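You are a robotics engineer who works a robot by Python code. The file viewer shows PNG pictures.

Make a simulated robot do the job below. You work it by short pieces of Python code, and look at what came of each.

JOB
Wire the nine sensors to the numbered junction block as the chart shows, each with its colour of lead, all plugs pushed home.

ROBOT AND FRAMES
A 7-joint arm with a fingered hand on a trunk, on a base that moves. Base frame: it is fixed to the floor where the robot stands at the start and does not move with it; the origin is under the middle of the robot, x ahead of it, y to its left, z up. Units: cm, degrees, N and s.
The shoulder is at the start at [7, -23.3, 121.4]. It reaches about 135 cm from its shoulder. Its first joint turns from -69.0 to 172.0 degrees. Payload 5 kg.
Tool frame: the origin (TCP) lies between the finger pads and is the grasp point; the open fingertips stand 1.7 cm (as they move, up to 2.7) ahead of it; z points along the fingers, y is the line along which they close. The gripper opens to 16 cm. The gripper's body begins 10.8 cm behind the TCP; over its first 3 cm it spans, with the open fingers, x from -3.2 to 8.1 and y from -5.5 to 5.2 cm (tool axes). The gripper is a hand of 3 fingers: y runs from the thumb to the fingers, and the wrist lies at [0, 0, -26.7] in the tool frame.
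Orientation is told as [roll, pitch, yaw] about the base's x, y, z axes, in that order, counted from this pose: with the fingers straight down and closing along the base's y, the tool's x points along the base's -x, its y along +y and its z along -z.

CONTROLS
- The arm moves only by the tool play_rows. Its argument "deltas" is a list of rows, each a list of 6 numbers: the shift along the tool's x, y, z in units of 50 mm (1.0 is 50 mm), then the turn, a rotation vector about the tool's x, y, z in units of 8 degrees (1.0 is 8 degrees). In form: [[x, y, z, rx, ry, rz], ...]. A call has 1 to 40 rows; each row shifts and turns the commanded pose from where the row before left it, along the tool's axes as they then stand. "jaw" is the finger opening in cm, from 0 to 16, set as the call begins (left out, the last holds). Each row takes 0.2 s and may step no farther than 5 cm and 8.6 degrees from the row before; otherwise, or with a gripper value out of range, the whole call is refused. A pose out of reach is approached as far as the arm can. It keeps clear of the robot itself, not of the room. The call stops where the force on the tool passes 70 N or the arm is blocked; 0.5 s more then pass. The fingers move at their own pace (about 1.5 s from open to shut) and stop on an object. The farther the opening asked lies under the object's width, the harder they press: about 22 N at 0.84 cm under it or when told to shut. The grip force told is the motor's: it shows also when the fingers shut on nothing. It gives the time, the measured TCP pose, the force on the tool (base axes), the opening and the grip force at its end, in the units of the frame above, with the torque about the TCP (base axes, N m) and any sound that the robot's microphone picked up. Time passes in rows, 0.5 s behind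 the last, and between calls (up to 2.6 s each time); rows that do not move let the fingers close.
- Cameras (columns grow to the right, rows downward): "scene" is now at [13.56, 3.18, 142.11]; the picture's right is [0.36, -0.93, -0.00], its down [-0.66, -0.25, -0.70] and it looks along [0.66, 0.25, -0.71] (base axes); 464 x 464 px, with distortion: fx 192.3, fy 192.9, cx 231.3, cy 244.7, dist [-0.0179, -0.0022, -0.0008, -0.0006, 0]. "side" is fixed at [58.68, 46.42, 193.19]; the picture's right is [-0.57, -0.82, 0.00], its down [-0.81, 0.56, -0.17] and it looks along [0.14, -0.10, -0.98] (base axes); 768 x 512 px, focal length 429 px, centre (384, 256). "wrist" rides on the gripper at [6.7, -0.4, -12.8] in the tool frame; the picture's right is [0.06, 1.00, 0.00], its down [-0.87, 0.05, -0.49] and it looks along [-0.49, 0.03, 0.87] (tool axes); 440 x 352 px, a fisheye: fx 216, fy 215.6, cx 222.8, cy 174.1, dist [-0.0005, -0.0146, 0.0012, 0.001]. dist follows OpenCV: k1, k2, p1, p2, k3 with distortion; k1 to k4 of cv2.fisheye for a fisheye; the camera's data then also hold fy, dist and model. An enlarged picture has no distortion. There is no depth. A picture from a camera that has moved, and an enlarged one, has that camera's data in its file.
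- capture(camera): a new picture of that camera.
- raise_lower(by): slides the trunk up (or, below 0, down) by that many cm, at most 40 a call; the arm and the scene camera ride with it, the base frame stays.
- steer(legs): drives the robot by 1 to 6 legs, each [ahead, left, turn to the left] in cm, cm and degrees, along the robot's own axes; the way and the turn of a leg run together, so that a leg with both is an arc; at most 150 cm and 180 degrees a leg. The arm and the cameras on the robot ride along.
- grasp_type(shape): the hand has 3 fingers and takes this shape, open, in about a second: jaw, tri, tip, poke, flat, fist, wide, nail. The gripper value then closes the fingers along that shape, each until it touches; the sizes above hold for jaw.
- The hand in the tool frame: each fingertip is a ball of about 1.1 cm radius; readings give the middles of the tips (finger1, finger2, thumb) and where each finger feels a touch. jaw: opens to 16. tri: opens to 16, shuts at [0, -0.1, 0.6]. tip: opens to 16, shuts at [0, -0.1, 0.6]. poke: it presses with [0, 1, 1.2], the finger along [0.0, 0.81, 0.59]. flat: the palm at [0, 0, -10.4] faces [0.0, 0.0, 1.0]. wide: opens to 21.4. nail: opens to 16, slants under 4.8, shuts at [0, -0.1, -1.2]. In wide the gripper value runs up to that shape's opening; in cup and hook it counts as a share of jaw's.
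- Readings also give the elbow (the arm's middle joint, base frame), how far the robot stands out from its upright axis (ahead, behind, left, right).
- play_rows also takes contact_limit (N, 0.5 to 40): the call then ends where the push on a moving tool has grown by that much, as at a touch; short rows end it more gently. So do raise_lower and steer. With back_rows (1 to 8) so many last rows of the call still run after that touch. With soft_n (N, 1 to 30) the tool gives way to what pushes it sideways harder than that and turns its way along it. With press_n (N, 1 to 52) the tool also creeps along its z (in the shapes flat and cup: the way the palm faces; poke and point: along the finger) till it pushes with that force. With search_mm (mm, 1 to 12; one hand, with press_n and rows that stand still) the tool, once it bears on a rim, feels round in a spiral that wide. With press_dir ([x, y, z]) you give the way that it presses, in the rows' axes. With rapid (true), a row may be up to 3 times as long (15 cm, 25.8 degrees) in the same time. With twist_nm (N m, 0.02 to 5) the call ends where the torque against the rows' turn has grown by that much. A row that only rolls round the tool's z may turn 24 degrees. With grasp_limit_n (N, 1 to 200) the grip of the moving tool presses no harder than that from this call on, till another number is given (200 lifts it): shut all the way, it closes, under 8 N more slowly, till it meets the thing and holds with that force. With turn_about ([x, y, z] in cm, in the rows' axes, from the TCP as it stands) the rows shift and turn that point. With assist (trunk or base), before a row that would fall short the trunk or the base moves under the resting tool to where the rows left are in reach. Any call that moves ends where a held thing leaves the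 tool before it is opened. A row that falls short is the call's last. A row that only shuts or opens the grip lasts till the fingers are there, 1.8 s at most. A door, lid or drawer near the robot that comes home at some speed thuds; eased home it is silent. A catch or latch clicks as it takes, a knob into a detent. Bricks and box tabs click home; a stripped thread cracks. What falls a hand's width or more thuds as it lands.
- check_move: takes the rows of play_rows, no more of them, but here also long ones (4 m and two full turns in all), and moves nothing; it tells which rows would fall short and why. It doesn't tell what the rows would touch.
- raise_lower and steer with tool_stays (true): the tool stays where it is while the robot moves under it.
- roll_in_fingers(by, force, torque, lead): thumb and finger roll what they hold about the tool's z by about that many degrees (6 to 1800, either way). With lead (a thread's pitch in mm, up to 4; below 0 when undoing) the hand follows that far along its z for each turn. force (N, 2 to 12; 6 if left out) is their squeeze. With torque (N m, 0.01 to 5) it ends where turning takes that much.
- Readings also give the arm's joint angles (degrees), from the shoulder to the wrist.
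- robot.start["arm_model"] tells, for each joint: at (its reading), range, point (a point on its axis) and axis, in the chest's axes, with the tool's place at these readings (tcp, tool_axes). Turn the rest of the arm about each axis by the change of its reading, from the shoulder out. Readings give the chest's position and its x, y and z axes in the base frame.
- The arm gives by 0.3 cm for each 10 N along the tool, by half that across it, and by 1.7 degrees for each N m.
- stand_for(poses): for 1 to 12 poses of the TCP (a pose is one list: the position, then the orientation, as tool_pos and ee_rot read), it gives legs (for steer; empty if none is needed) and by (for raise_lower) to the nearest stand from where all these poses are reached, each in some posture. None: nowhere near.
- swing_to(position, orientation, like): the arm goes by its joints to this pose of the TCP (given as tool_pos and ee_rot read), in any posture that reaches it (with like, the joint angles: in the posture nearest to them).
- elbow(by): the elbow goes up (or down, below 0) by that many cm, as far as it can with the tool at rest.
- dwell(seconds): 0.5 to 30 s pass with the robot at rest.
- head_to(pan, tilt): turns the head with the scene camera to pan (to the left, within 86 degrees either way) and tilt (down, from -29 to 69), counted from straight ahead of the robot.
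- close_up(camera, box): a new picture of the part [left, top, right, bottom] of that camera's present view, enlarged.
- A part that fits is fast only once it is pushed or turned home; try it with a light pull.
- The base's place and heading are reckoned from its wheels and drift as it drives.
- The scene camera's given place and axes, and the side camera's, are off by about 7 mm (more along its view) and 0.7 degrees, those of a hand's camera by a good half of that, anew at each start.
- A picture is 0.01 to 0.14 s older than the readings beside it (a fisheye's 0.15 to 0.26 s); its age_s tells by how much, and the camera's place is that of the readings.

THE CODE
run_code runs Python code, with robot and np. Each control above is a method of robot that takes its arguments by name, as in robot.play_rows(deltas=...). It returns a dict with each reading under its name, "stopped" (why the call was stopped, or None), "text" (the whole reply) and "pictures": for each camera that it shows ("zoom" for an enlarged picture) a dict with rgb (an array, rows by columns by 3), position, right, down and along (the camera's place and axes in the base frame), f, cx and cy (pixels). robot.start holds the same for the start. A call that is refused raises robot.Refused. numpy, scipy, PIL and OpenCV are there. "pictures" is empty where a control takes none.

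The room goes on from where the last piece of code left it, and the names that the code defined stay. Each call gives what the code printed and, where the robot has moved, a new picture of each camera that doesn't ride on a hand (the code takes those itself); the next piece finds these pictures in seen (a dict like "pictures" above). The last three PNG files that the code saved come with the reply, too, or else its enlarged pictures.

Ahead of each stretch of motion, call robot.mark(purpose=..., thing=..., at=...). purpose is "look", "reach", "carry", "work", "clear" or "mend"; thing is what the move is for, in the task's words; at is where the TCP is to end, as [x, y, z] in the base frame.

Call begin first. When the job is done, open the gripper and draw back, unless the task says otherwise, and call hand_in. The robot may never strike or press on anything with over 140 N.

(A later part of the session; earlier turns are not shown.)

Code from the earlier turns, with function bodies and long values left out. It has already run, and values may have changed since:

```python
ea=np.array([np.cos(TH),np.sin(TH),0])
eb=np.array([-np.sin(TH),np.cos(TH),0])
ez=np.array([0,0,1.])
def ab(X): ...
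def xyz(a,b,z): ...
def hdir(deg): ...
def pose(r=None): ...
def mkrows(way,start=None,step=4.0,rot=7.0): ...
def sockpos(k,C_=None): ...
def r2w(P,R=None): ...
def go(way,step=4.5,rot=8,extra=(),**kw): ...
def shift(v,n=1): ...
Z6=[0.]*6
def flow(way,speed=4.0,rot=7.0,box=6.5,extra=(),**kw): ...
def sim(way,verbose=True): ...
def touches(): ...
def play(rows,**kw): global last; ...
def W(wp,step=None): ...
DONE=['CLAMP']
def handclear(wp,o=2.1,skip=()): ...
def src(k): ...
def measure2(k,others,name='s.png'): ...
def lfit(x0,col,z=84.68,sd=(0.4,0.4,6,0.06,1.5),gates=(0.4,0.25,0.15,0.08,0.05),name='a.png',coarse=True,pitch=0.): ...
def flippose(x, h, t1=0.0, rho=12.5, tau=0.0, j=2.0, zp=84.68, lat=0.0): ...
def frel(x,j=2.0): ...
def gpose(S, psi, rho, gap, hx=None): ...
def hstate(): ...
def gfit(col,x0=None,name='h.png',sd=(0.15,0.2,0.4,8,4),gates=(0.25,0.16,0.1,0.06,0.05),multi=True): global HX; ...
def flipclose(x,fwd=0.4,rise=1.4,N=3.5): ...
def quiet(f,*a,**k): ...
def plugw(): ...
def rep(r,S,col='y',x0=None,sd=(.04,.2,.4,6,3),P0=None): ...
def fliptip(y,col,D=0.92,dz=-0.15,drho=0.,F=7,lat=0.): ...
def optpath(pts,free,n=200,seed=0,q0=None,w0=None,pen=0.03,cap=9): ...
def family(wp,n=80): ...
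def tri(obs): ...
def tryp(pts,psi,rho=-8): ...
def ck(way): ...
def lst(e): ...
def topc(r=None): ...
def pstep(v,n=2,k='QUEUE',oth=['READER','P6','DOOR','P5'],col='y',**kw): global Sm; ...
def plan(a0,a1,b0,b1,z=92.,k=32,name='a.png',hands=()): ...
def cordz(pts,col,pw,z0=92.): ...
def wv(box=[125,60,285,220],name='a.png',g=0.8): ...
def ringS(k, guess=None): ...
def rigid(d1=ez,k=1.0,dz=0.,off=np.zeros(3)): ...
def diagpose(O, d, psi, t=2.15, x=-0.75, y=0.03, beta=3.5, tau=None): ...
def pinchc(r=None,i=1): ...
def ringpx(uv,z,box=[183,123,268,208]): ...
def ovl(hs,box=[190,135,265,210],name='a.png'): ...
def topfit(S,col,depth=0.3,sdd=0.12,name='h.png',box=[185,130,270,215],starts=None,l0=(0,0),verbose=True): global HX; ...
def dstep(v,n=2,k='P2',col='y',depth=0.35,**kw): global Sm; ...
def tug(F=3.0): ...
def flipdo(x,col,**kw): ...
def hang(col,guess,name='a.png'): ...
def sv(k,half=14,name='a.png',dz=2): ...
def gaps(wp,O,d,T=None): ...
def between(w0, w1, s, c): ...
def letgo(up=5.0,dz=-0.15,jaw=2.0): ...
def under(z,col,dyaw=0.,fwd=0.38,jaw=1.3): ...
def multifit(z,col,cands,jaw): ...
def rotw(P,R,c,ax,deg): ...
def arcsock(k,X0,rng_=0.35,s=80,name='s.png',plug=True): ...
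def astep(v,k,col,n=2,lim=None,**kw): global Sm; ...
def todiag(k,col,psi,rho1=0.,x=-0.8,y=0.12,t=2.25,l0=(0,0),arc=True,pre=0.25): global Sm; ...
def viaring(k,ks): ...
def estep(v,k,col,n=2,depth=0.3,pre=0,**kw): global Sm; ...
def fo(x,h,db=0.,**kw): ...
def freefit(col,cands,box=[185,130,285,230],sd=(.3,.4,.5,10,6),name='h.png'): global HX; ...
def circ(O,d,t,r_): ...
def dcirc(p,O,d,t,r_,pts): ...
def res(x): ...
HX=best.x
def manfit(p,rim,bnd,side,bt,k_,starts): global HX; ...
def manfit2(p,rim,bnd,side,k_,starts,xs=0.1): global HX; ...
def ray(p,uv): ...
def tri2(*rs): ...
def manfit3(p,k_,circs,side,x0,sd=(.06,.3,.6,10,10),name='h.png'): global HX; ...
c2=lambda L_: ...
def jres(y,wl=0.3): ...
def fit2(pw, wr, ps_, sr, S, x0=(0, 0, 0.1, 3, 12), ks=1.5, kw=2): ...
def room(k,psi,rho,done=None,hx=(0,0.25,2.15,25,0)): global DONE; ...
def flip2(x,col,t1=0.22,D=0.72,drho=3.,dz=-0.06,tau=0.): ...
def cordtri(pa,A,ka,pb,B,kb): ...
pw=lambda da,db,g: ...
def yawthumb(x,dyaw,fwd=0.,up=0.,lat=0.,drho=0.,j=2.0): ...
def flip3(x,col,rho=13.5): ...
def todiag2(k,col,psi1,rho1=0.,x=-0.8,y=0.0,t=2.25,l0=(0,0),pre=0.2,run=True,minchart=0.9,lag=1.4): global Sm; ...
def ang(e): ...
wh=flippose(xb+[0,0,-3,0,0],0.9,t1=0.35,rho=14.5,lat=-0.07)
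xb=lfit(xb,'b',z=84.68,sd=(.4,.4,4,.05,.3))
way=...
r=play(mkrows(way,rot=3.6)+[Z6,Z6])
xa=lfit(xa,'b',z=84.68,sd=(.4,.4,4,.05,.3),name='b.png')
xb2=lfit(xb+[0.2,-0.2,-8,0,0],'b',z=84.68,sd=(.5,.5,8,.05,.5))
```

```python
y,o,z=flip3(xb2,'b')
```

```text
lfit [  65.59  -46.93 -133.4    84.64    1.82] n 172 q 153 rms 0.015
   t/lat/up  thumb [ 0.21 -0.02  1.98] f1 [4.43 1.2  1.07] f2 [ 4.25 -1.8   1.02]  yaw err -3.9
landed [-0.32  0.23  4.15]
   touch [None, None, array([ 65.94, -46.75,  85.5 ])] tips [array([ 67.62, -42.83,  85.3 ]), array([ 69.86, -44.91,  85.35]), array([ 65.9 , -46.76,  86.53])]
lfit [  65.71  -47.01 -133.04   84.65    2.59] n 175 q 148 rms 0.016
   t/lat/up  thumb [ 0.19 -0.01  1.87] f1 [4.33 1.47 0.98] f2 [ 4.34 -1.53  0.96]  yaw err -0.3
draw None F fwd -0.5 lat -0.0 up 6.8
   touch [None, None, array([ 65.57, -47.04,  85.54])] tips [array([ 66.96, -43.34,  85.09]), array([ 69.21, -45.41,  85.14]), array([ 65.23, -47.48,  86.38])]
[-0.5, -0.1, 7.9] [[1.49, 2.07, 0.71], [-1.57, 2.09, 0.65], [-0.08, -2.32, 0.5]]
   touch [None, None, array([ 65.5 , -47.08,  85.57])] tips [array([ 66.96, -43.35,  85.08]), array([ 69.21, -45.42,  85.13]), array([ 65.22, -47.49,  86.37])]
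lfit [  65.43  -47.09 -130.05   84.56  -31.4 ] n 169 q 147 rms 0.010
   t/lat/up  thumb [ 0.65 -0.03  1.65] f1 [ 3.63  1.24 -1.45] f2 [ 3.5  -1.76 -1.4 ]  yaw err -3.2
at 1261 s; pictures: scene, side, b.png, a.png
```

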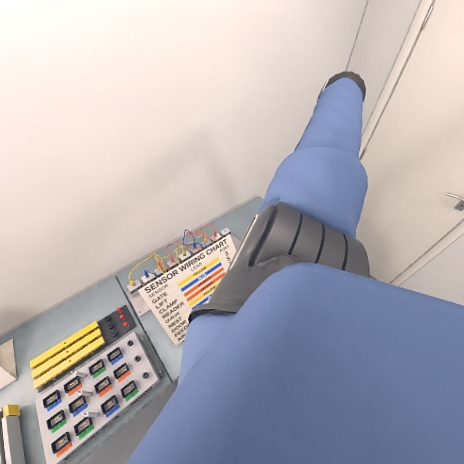

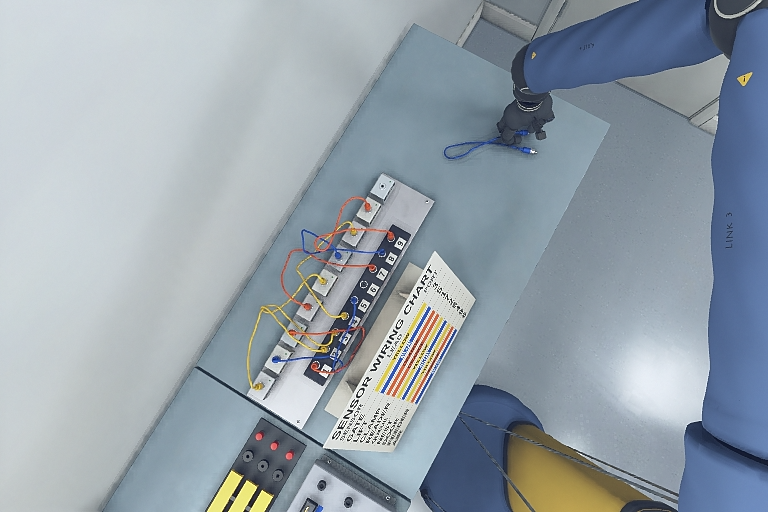

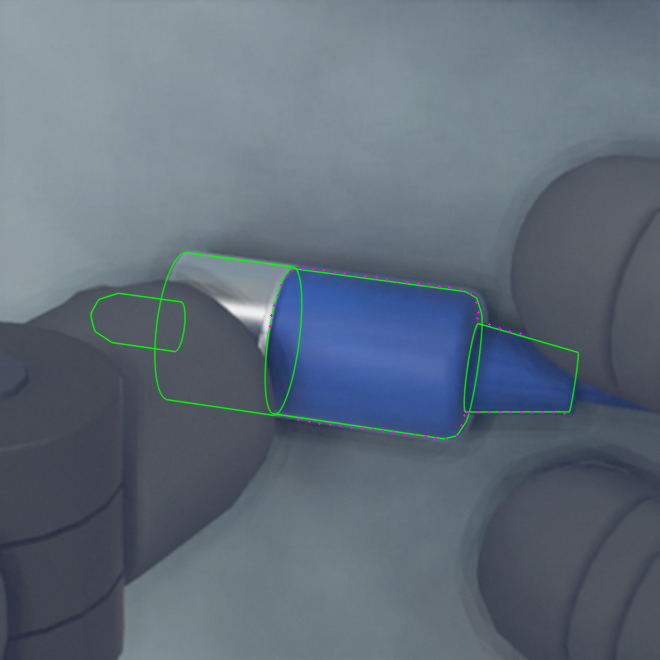

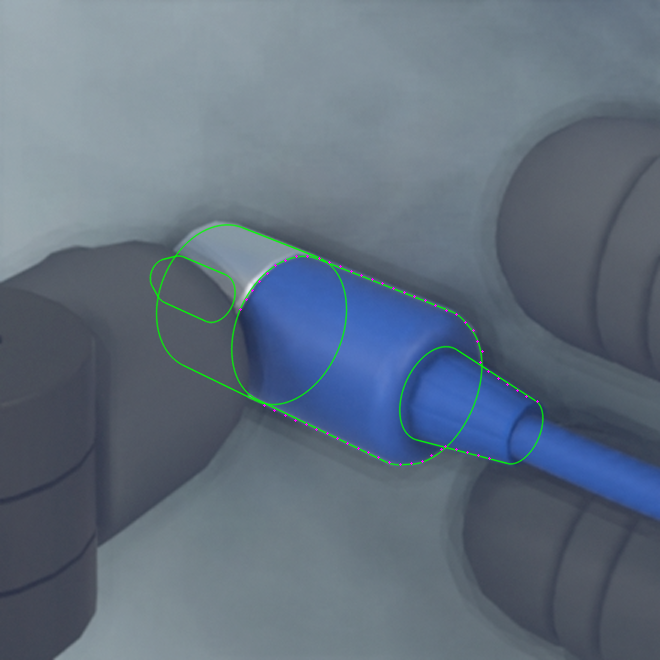

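```python
zz=z.copy();zz[2]=-133.2
r=flipclose(zz,fwd=0.48,rise=1.4)
r=play([Z6]);print(r['fingertips'],r['opening'],r['grip_force'],r.get('touch'))
gfit('b',x0=[0,0.1,2.3,26,0],sd=(.15,.25,.5,10,5));print(HX,hstate())
plan(56,88,-54,-22,z=84.6,k=26,name='a.png')
```

```text
shut None [-0.15  0.4   0.  ] 0.66 3.4 [[1.48, 0.59, 0.61], [-1.46, 0.89, 0.56], [-0.01, -1.89, 0.38]] [[0.69, 0.33, 0.34], [-0.68, 0.44, 0.42], [-0.14, -0.79, 0.89]]
[[1.48, 0.59, 0.61], [-1.46, 0.89, 0.56], [-0.01, -1.89, 0.38]] 0.66 3.5 [[0.72, 0.33, 0.4], [-0.72, 0.51, 0.41], [-0.18, -0.91, 0.86]]
gfit [-0.01  0.12  1.99 24.08  0.96] pin end [ 0.03 -0.93  2.96] n 97 q 87 rms 0.009 sd [0.04 0.04 0.09 1.36 1.26] t of pads [2.14 2.36 1.37] gaps [-0.05 -0.01  0.17]
[-0.01  0.12  1.99 24.08  0.96] pin tip [ 65.51 -47.31  84.8 ] psi -133.2 rho 14.2 tau -0.2 lean [25.14 25.07]
at 1263 s; pictures: scene, side, h.png, a.png
```

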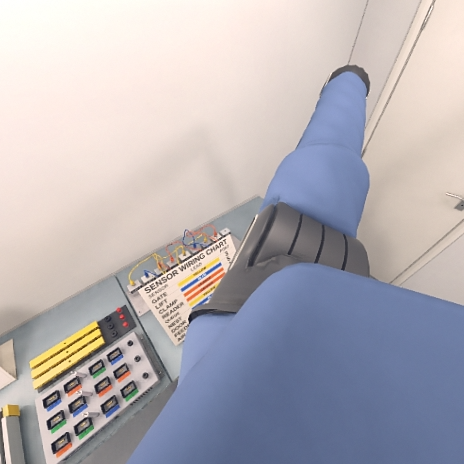

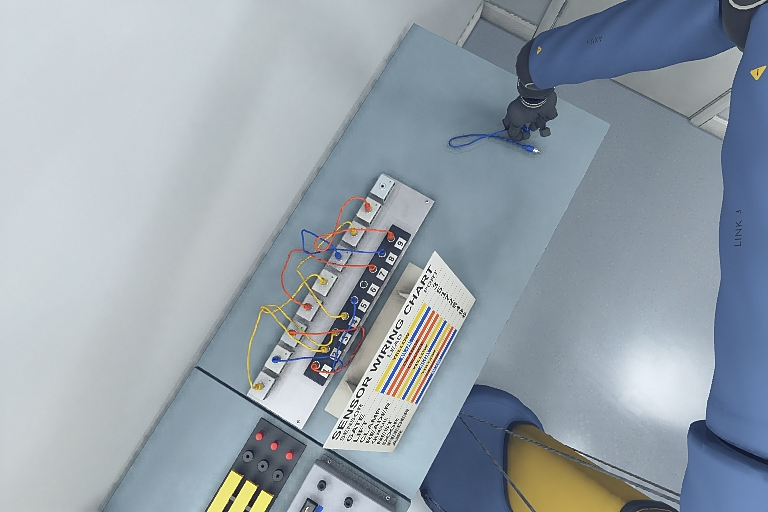

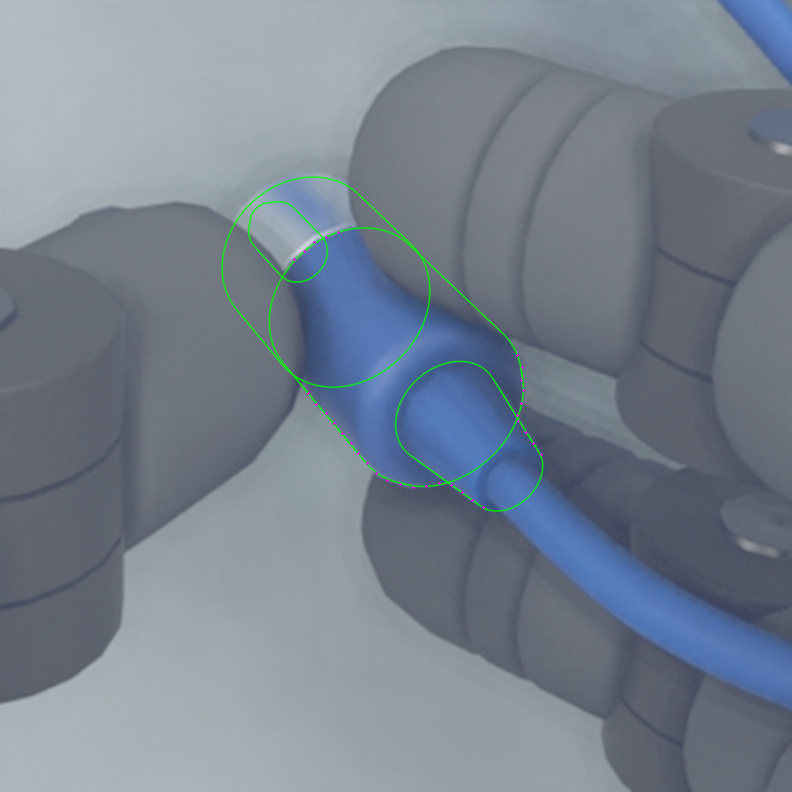

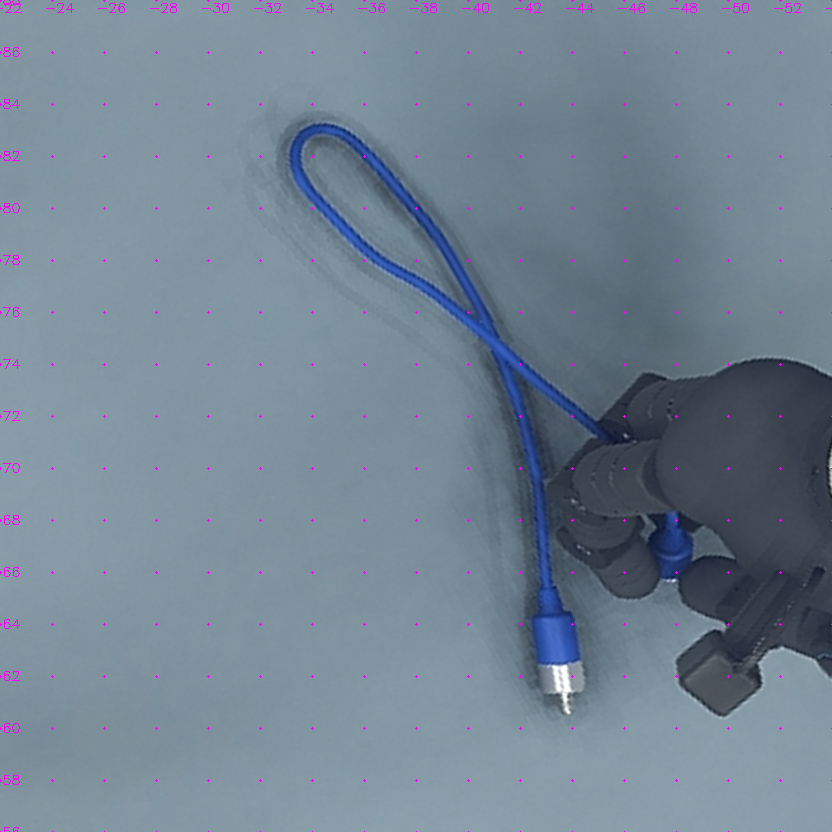

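```python
k='AIR';col='b';OTH=['P6'];S=sockpos(k);psi=-192;rho=-23
way=[gpose(xyz(66,-45.5,88),-137,9,0),gpose(xyz(69,-36,90.5),-155,2,0),gpose(xyz(77,-25,92.5),-175,-8,0),gpose(xyz(87,-16,93.8),-188,-17,0),gpose(S+0.9*ez-0.8*eb-0.6*ea,psi,rho,1.7),gpose(S,psi,rho,1.7)]
m=sim(way);print(m)
for w in way[2:]: print(handclear(w,0.8))
print(room('AIR',psi,rho,DONE))
assert m[0]>5 and m[1]>3
robot.mark(purpose='carry',thing='blue lead to the AIR sensor',at=[float(v) for v in W(gpose(S,psi,rho,-0.5))[0]])
r=flow([W(w) for w in way],speed=2.2,rot=5,box=3,extra=[Z6],jaw=0,grasp_limit_n=3.8)
gfit('b',x0=HX,sd=(.1,.25,.4,8,4));Sm=measure2(k,OTH);print(hstate())
```

```text
[ 67. -45.  91.] [ 18. 108. -93.  88. -25.  14.  66.] m 39 chart 34.5 wall 35.4
    [ 70. -36.  94.] [ 24. 112. -91.  97. -26.  12.  86.] m 35 chart 29.2 wall 35.2
    [ 78. -25.  96.] [ 31. 112. -87. 106. -27.   2. 110.] m 35 chart 19.3 wall 30.5
    [ 87. -16.  97.] [ 35. 107. -80. 110. -32. -12. 128.] m 34 chart 12.5 wall 22.7
    [ 90. -13.  96.] [ 36. 104. -80. 111. -30. -20. 132.] m 33 chart 10.5 wall 20.4
    [ 91. -13.  95.] [ 36. 103. -80. 110. -30. -21. 133.] m 34 chart 10.0 wall 19.8
(33.467992442357314, 10.013290153070374, 19.834067387188114, 0.008759376997046786)
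sens 12.5 block 18.1 wall 27.6 table 10.5 plug 18.7 FEEDER
sens 6.1 block 12.2 wall 18.8 table 12.1 plug 8.3 FEEDER
sens 3.8 block 10.2 wall 16.0 table 10.9 plug 5.5 FEEDER
sens 2.9 block 9.2 wall 15.4 table 10.0 plug 4.8 FEEDER
([(0.6, 4.4), (1.5, 3.8), (0.8, 3.6)], [(31, 9.4), (26, 12.1)], 131.0)
rows 25
t 1268.3 stopped: None
  tool_pos [88.21, 25.7, 94.89] | ee_rot [23.0, -0.9, -77.4] | ft_force [-0.2, -0.4, -0.7] | torque [0.01, 0.0, -0.01] | opening 0.65 | grip_force 3.9 | fingertips [[1.53, 0.62, 0.41], [-1.46, 0.89, 0.56], [0.03, -1.77, 0.45]] | joint angles [36.0, 103.1, -80.3, 110.0, -29.5, -20.6, 132.8] | elbow [59.36, -3.27, 159.24]
  * touch [[0.67, 0.29, 0.43], [-0.65, 0.52, 0.39], [-0.14, -0.97, 0.75]]
  * joints allow a turn about the tool's z of [40.0, -310.0]
   pinch ab [ 90.97 -13.55  94.37] psi 52.2 tilt 9.4 roll 18.5 elbow ab [ 53. -27. 159.] chart 9.9 wall 20.1
gfit [-0.    0.11  1.93 22.35  0.38] pin end [ 0.02 -0.86  2.94] n 83 q 73 rms 0.009 sd [0.04 0.04 0.08 1.4  1.32] t of pads [2.29 2.28 1.36] gaps [-0.02  0.01  0.03]
   AIR off [-0.12  0.14] q 0.51
socket shift [-0.2   0.08 -0.01] rot [0. 0. 0.] sd [0.06 0.05 0.15] px 0.0 ['AIR']
pin end - socket [ 0.26 -0.28  1.54]
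pin tip [ 91.37 -12.91  91.55] psi 168.1 rho -23.0 tau 0.9 lean [-0.53  0.65]
at 1268 s; pictures: scene, side, h.png, s.png
```

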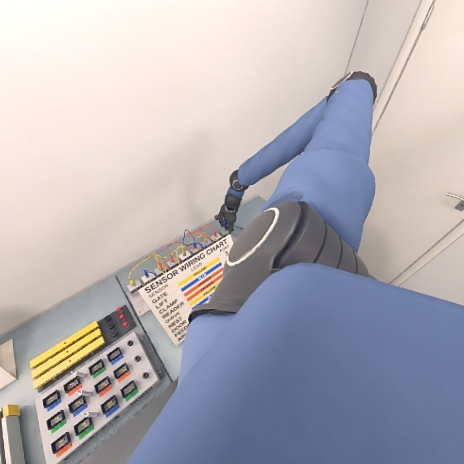

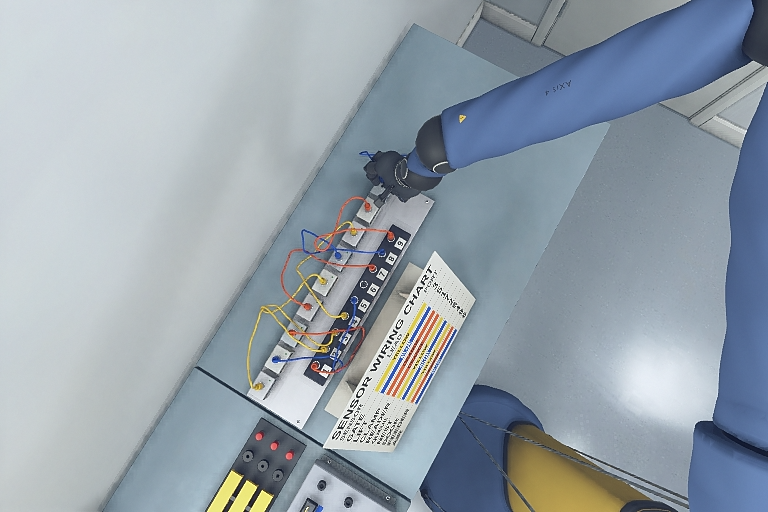

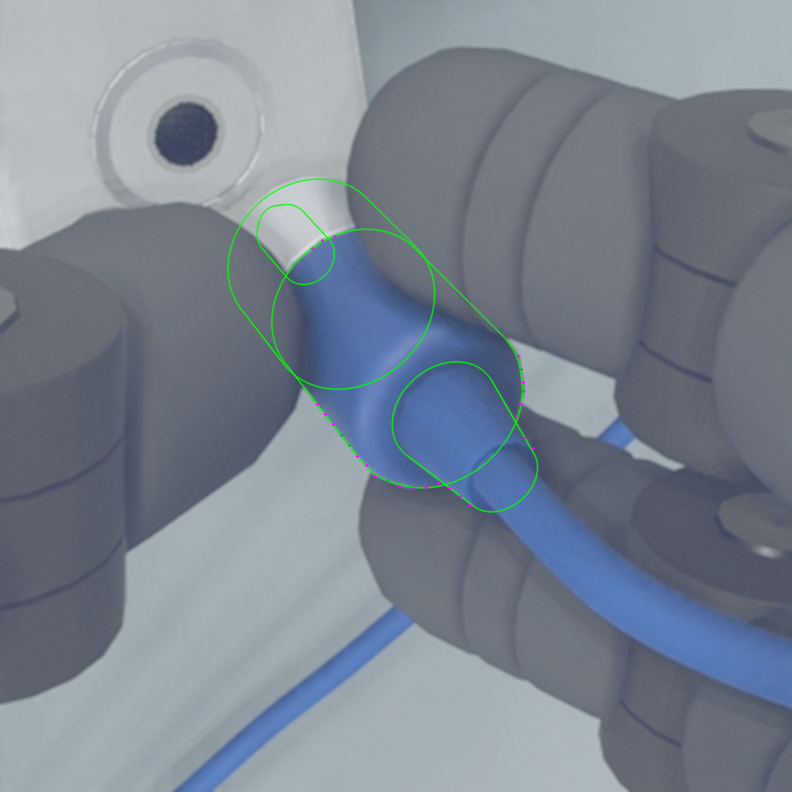

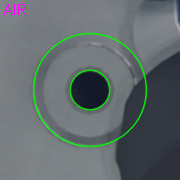

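```python
rho=-22.5
r=go([W(gpose(Sm,psi,rho,0.9),0.5),W(gpose(Sm,psi,rho,0.38),0.3)],rot=3,extra=[Z6],jaw=0,grasp_limit_n=4.2)
quiet(gfit0,col,x0=HX,sd=(.04,.2,.4,6,3),multi=False);Sm0=Sm.copy();Sm=arcsock(k,Sm,rng_=0.4);rep(r,Sm,col)
```

```text
t 1269.6 stopped: None
  tool_pos [87.93, 26.18, 93.94] | ee_rot [22.5, -0.5, -77.0] | ft_force [0.3, -0.4, -0.2] | torque [0.03, 0.0, 0.01] | opening 0.65 | grip_force 3.7 | fingertips [[1.53, 0.62, 0.41], [-1.46, 0.89, 0.56], [0.03, -1.77, 0.45]] | joint angles [35.6, 102.3, -80.7, 109.6, -28.6, -20.6, 132.5] | elbow [59.38, -2.98, 158.36]
  * touch [[0.77, 0.25, 0.34], [-0.7, 0.51, 0.41], [-0.17, -0.76, 0.79]]
  * joints allow a turn about the tool's z of [40.0, -310.0]
   pinch ab [ 90.92 -12.99  93.42] psi 52.5 tilt 9.6 roll 17.9 elbow ab [ 53. -27. 158.] chart 9.3 wall 20.2
arc AIR off [ 0.26 -0.01] from nominal [ 0.06  0.07 -0.01] q 0.17 pin end - socket [-0.    0.27  0.58]
heard None None F [ 0.1  -0.49 -0.2 ] z 93.94 hx [-0.01  0.14  1.96 21.28 -0.06] pin [0.   0.26 0.57] lean [-1.1  0.8] tips y [0.62, 0.89, -1.77] g 3.7 th [-0.17, -0.76, 0.79]
at 1270 s; pictures: scene, side, s.png, h.png
```

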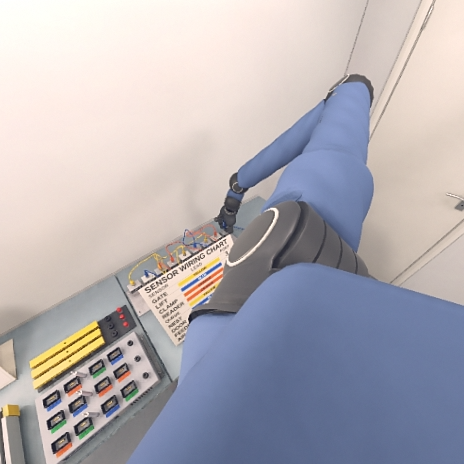

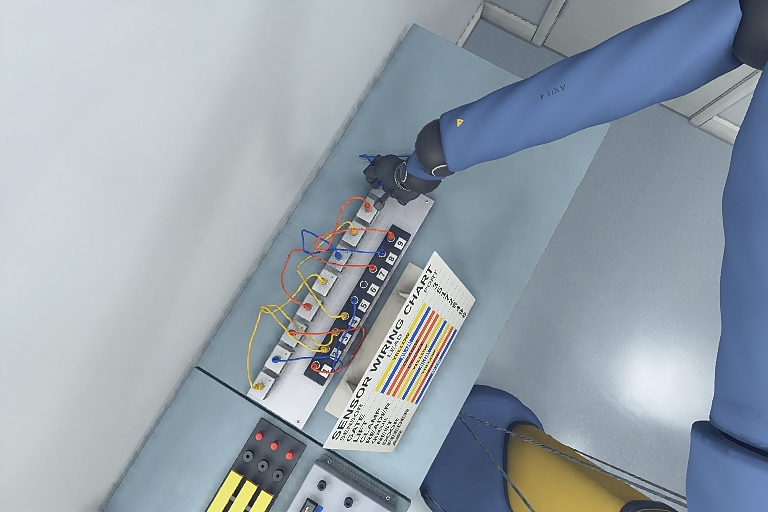

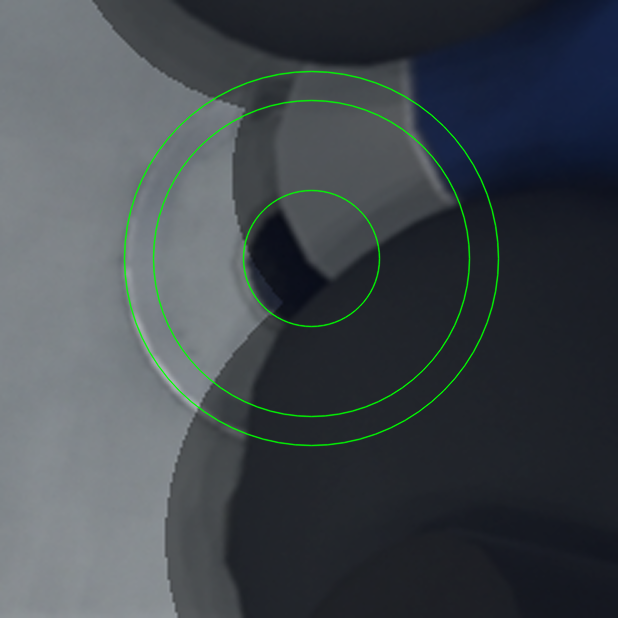

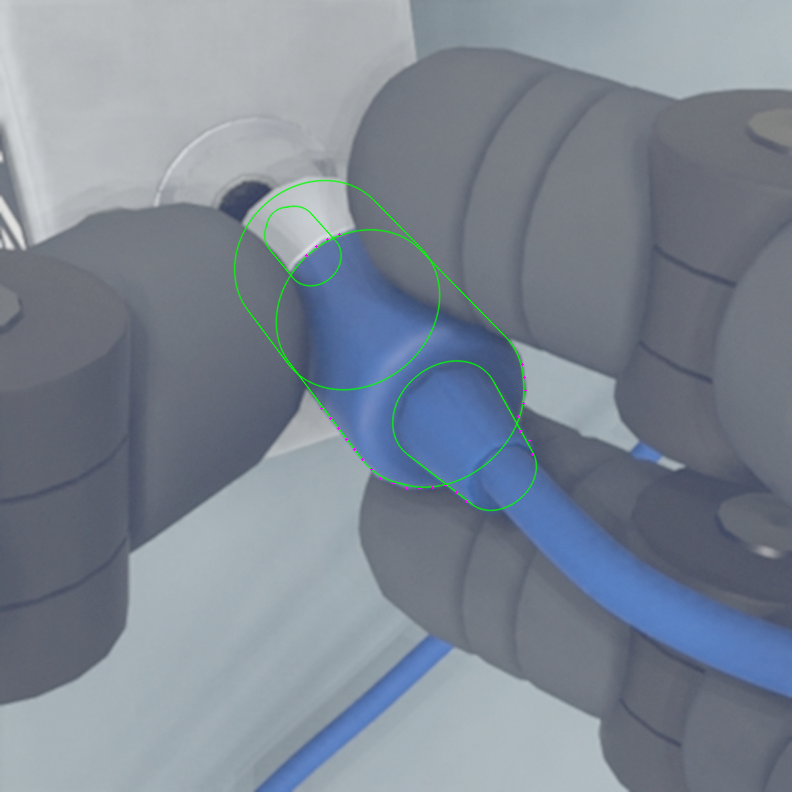

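```python
Sm=Sm+xyz(-0.05,0.09,0.1)
r=play(mkrows([W(gpose(Sm,psi,rho,0.12),0.2),W(gpose(Sm,psi,rho,-0.33),0.15)],rot=3)+[Z6,Z6])
quiet(gfit0,col,x0=HX,sd=(.04,.2,.4,6,3),multi=False);Sm=arcsock(k,Sm,rng_=0.3);rep(r,Sm,col)
```

```text
arc AIR off [-0.16 -0.18] from nominal [-0.15 -0.02  0.09] q 0.15 pin end - socket [-0.07  0.04 -0.3 ]
heard None None F [-1.04  0.41  2.4 ] z 93.07 hx [-0.03  0.19  1.89 22.95 -1.18] pin [-0.06  0.03 -0.31] lean [0.5 1.3] tips y [0.56, 0.89, -1.71] g 4.5 th [-0.13, -0.7, 0.81]
at 1271 s; pictures: scene, side, s.png, h.png
```

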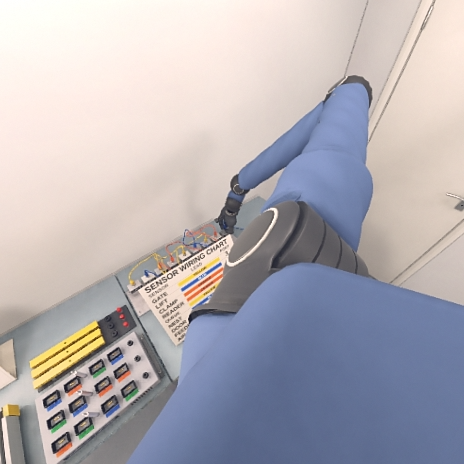

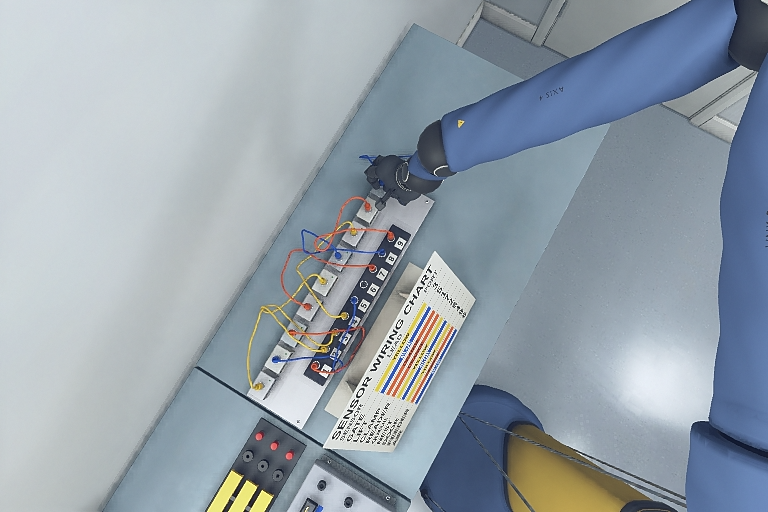

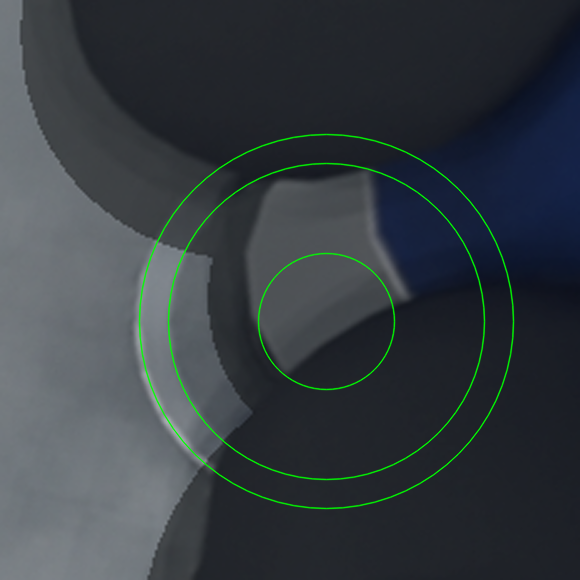

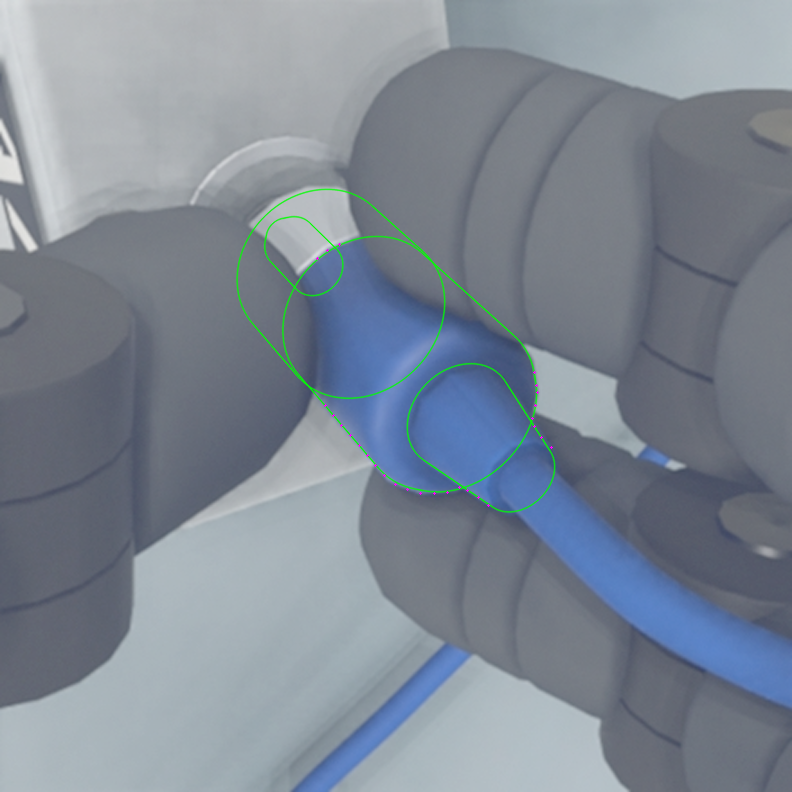

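```python
robot.mark(purpose='work',thing='press the blue plug into AIR',at=[float(v) for v in pose()[0]-0.5*ez])
r=play([Z6]+shift(-0.42*ez+0.1*hdir(psi),3)+[Z6,Z6],jaw=0,grasp_limit_n=6.2)
quiet(gfit0,col,x0=HX,sd=(.04,.2,.4,6,3),multi=False);Sm[2]=sockpos(k)[2];Sm=arcsock(k,Sm,rng_=0.3);rep(r,Sm,col);print(r['fingertips'])
```

```text
arc AIR off [0.01 0.29] from nominal [-0.14  0.27  0.  ] q 0.11 pin end - socket [-0.01 -0.3  -0.22]
heard None None F [-0.98  0.57  4.44] z 92.76 hx [-0.03  0.3   1.63 23.43 -2.54] pin [-0.   -0.31 -0.22] lean [1.3 2.4] tips y [0.48, 0.89, -1.58] g 5.4 th [-0.08, -0.72, 0.75]
[[1.54, 0.48, 0.64], [-1.46, 0.89, 0.56], [-0.02, -1.58, 0.27]]
at 1273 s; pictures: scene, side, s.png, h.png
```

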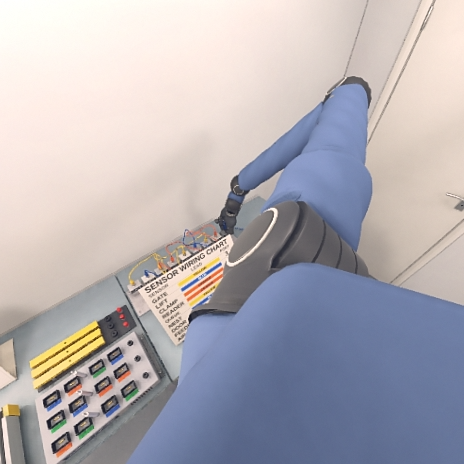

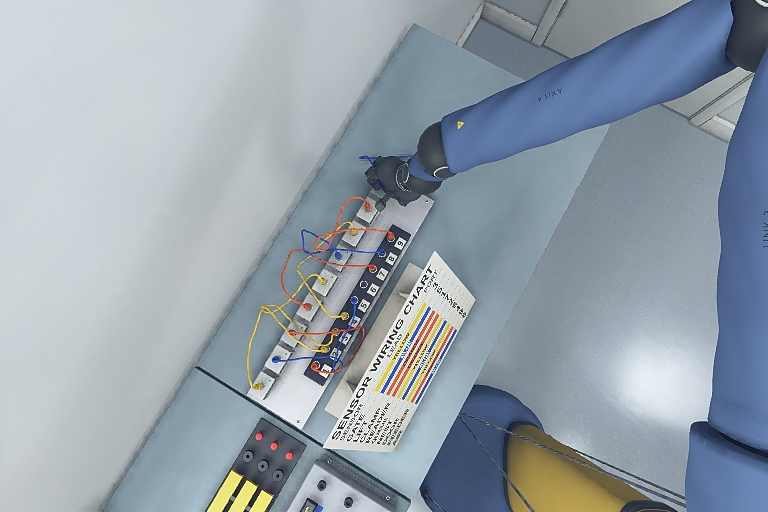

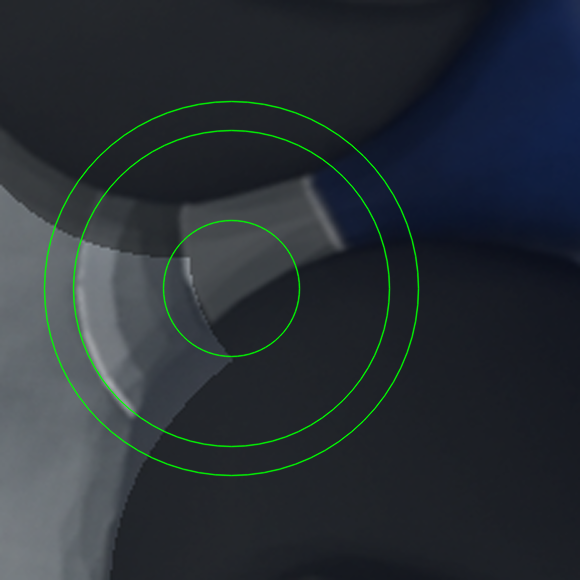

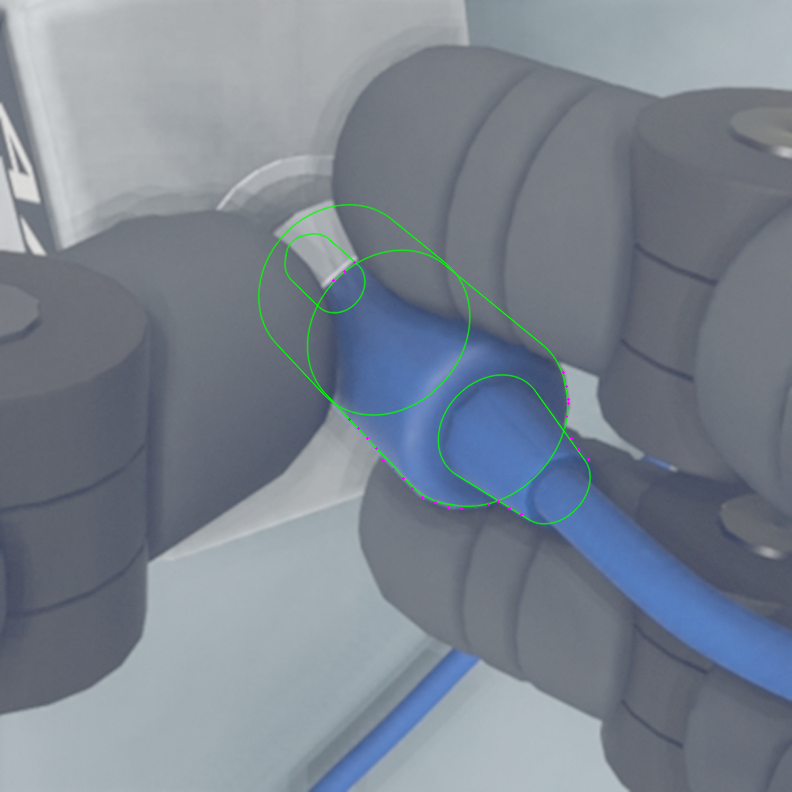

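```python
exec(src('topfit').replace('def topfit(','def topfit2(').replace('sd=np.array([0.035,0.035,sdd,12,12.])','sd=np.array([0.12,0.12,sdd,12,12.])'))
def rec(x,S): return S+x[0]*ea+x[1]*eb
r=play([Z6]+shift(0.1*ez,1)+[Z6,Z6],jaw=1.45,grasp_limit_n=6);print(r['fingertips'],r.get('touch'),r['mean force'])
Sm=sockpos(k)+xyz(-0.14,0.08,0)
x=topfit2(Sm,col,depth=0.3,sdd=0.15,l0=(3,0));O,d=plugw();print(gaps(r2w(*pose()),O,d));arcsock(k,rec(x,Sm),rng_=0.25)
```

```text
[[1.55, 1.83, 0.62], [-1.5, 1.83, 0.71], [0.05, -1.88, 0.56]] None [0.07, 0.34, 0.05]
topfit lean [11.   0.8] depth 0.26 pin off [ 0.02 -0.14] q 173 hx [-0.03  0.85  1.88 33.34 -2.84]
(array([0.13, 0.1 , 0.53]), array([2.48, 2.25, 0.42]))
arc AIR off [0.04 0.08] from nominal [-0.08  0.02  0.  ] q 0.21 pin end - socket [-0.04 -0.08 -0.26]
at 1275 s; pictures: scene, side, h.png, s.png
```

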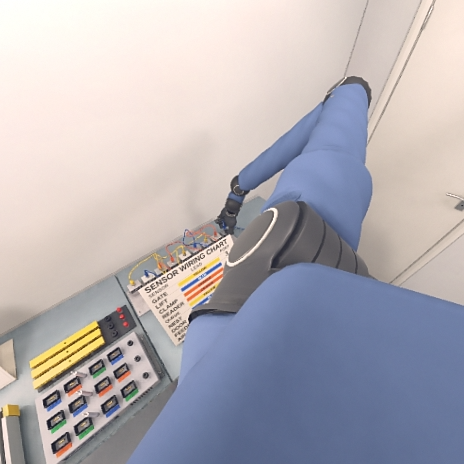

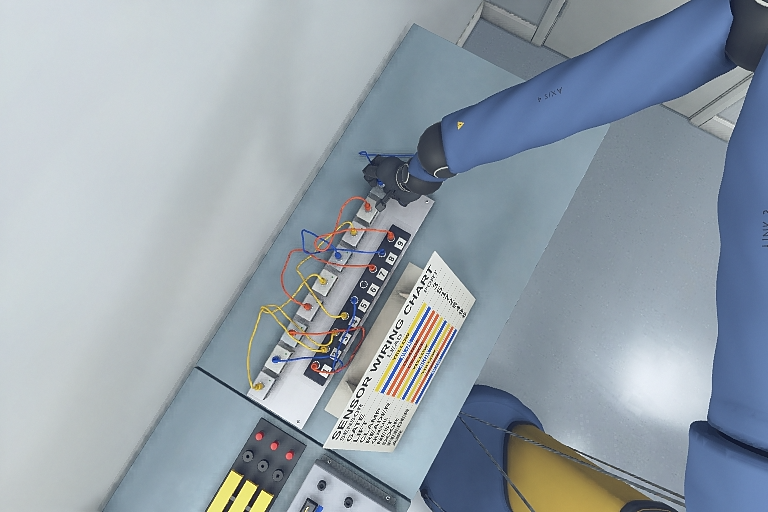

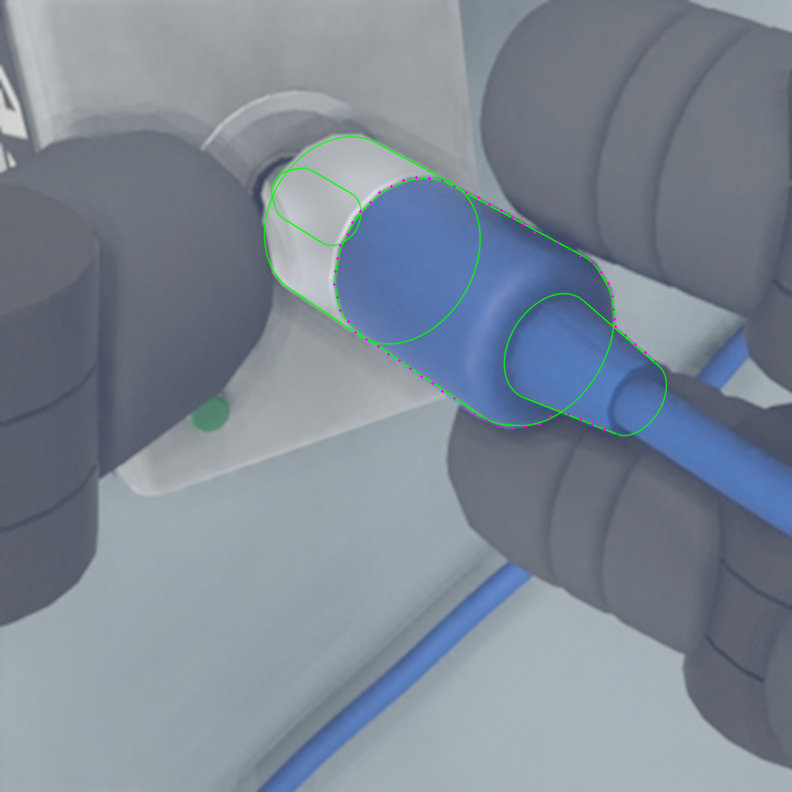

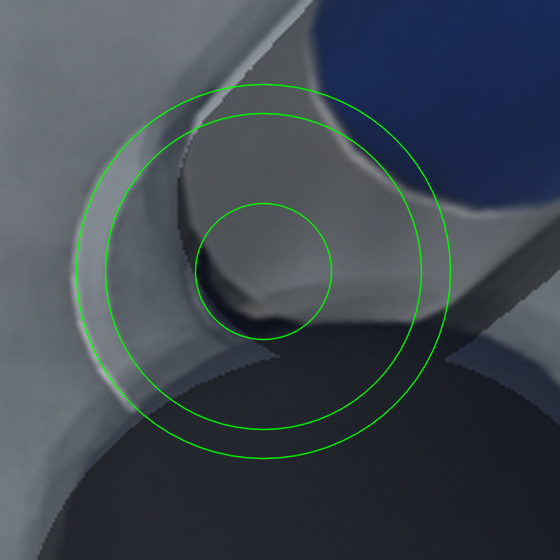

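```python
exec(src('todiag2').replace('def todiag2(','def todiag3(').replace('min(g)>0.0','min(g)>-0.08').replace('Sm=quiet(measure2,k,OTH)','pass').replace('topfit(','topfit2('))
Sm=sockpos(k)+xyz(-0.1,0.0,0)
x=todiag3(k,col,psi,x=-0.88,y=0.22,t=2.2,l0=(9,0),pre=0.15)
```

```text
gaps [0.03, -0.01, -0.0, 0.03, 0.1] ['4.2', '4.1', '4.0', '4.0', '3.9'] sens 1.7 block 8.2 wall 12.5 table 7.8 plug 3.9 FEEDER
[25.6 10.9 13.6  0. ]
t 1276.3 stopped: None
  tool_pos [88.48, 26.78, 93.35] | ee_rot [-0.1, 0.2, -77.3] | ft_force [-0.2, -0.6, -0.6] | torque [0.0, 0.0, -0.01] | opening 1.43 | grip_force 0.1 | fingertips [[1.55, 1.83, 0.62], [-1.5, 1.83, 0.71], [-0.01, -2.01, 0.53]] | joint angles [38.5, 94.4, -70.6, 94.7, -57.7, 0.9, 131.1] | elbow [63.32, 0.33, 152.88]
  * joints allow a turn about the tool's z of [40.0, -300.0]
   pinch ab [ 91.46 -12.63  92.82] psi 53.3 tilt 0.1 roll -2.9 elbow ab [ 58. -25. 153.] chart 17.4 wall 13.9
topfit lean [24.6  9.4] depth 0.34 pin off [ 0.12 -0.01] q 139 hx [ -0.13   0.93   2.48  22.36 -13.65]
(array([0.14, 0.01, 0.99]), array([3.19, 2.39, 1.48])) None
at 1276 s; pictures: scene, side, h.png
```

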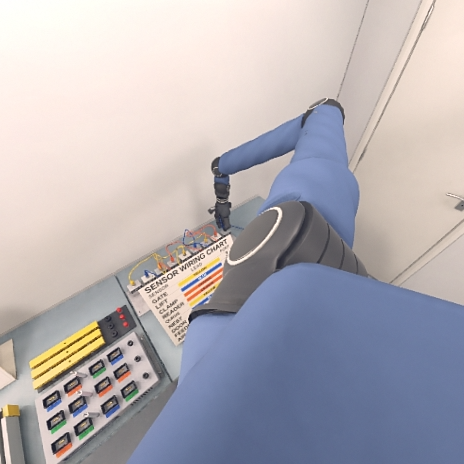

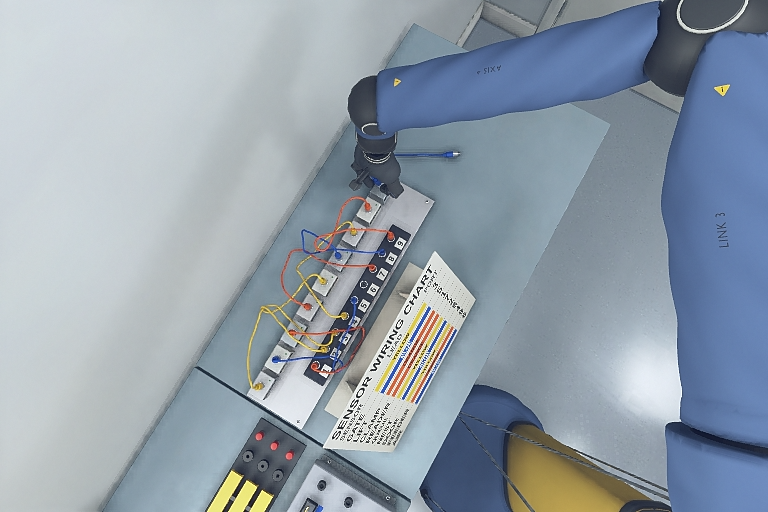

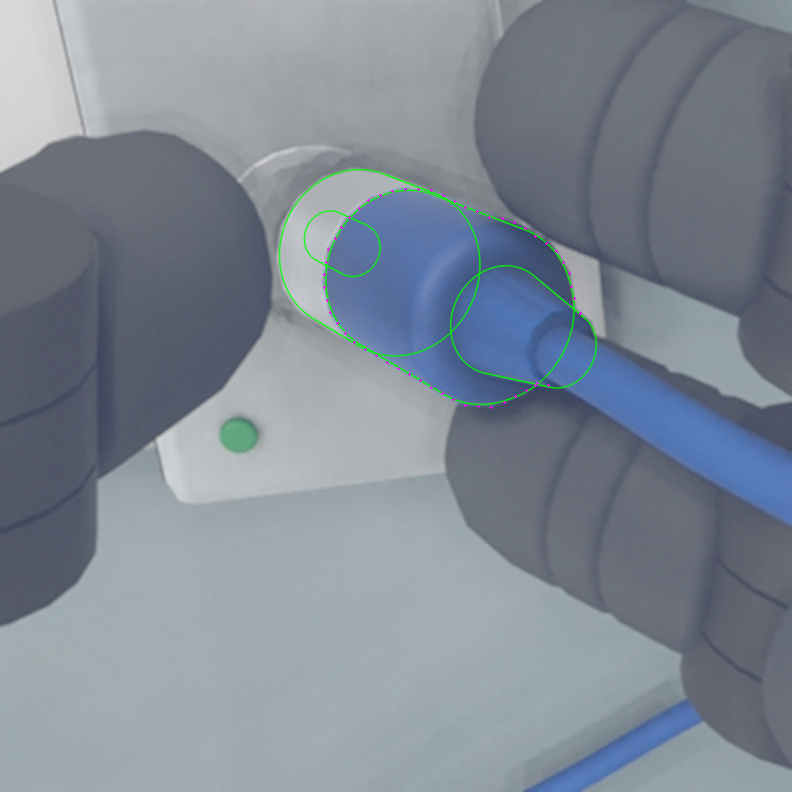

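```python
robot.mark(purpose='mend',thing='blue plug leaning in AIR',at=[float(v) for v in pose()[0]+xyz(-1.1,-0.45,-0.2)])
r=play(shift(xyz(-0.25,-0.1,-0.15),2)+shift(xyz(-0.85,-0.33,-0.05),4)+[Z6,Z6]);print(r['mean force'],r.get('touch'))
Sm=sockpos(k)+xyz(-0.05,0.0,0)
x=topfit2(Sm,col,depth=0.3,sdd=0.15,l0=(6,1));O,d=plugw();print(gaps(r2w(*pose()),O,d))
```

```text
[0.54, 0.49, 0.18] [None, [-0.64, 1.27, 0.73], None]
topfit lean [7.7 2.5] depth 0.24 pin off [-0.07  0.04] q 115 hx [-0.09  1.04  1.96  7.   -4.13]
(array([ 0.18, -0.15,  1.26]), array([2.16, 1.95, 1.67]))
at 1278 s; pictures: scene, side, h.png
```

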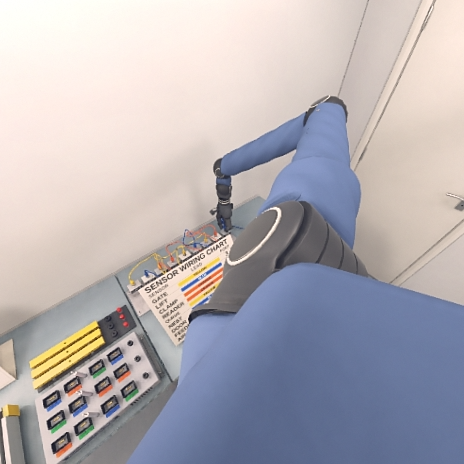

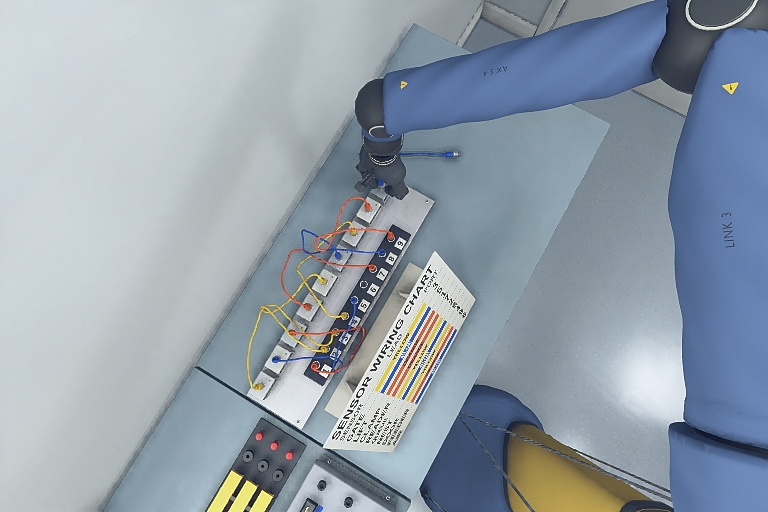

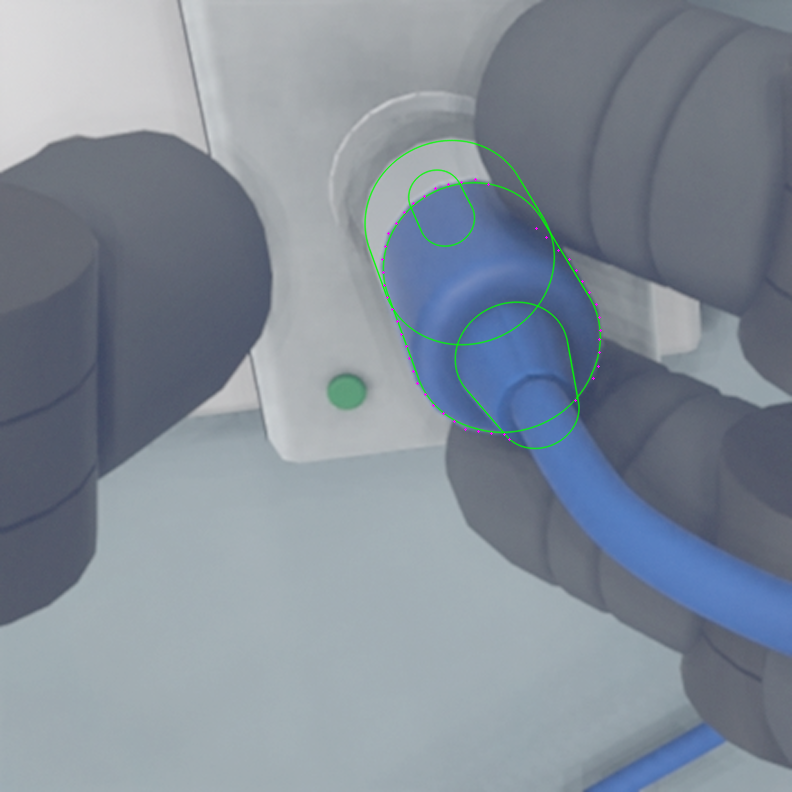

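```python
P,R=pose();r=play(shift(R@np.array([-0.15,0.3,-0.2]),3)+[Z6]*4,jaw=0,grasp_limit_n=4.5);print(r['fingertips'],r.get('touch'),ab(np.array(r['mean force'])),r['grip_force'])
x=topfit2(Sm,col,depth=0.25,sdd=0.15,l0=(2,0));O,d=plugw();print(gaps(r2w(*pose()),O,d))
```

```text
[[1.58, 0.7, 0.58], [-1.47, 1.16, 0.67], [-0.01, -1.31, 0.47]] [[0.56, 0.63, 0.6], [-0.78, 0.82, 0.58], [0.05, -0.28, 0.6]] [0.17 0.   0.03] 3.5
topfit lean [ 1.1 -7.5] depth 0.43 pin off [0.07 0.18] q 72 hx [-0.32  0.57  2.26  2.52  6.98]
(array([ 0.27, -0.34,  0.13]), array([2.06, 2.36, 2.27]))
at 1280 s; pictures: scene, side, h.png
```

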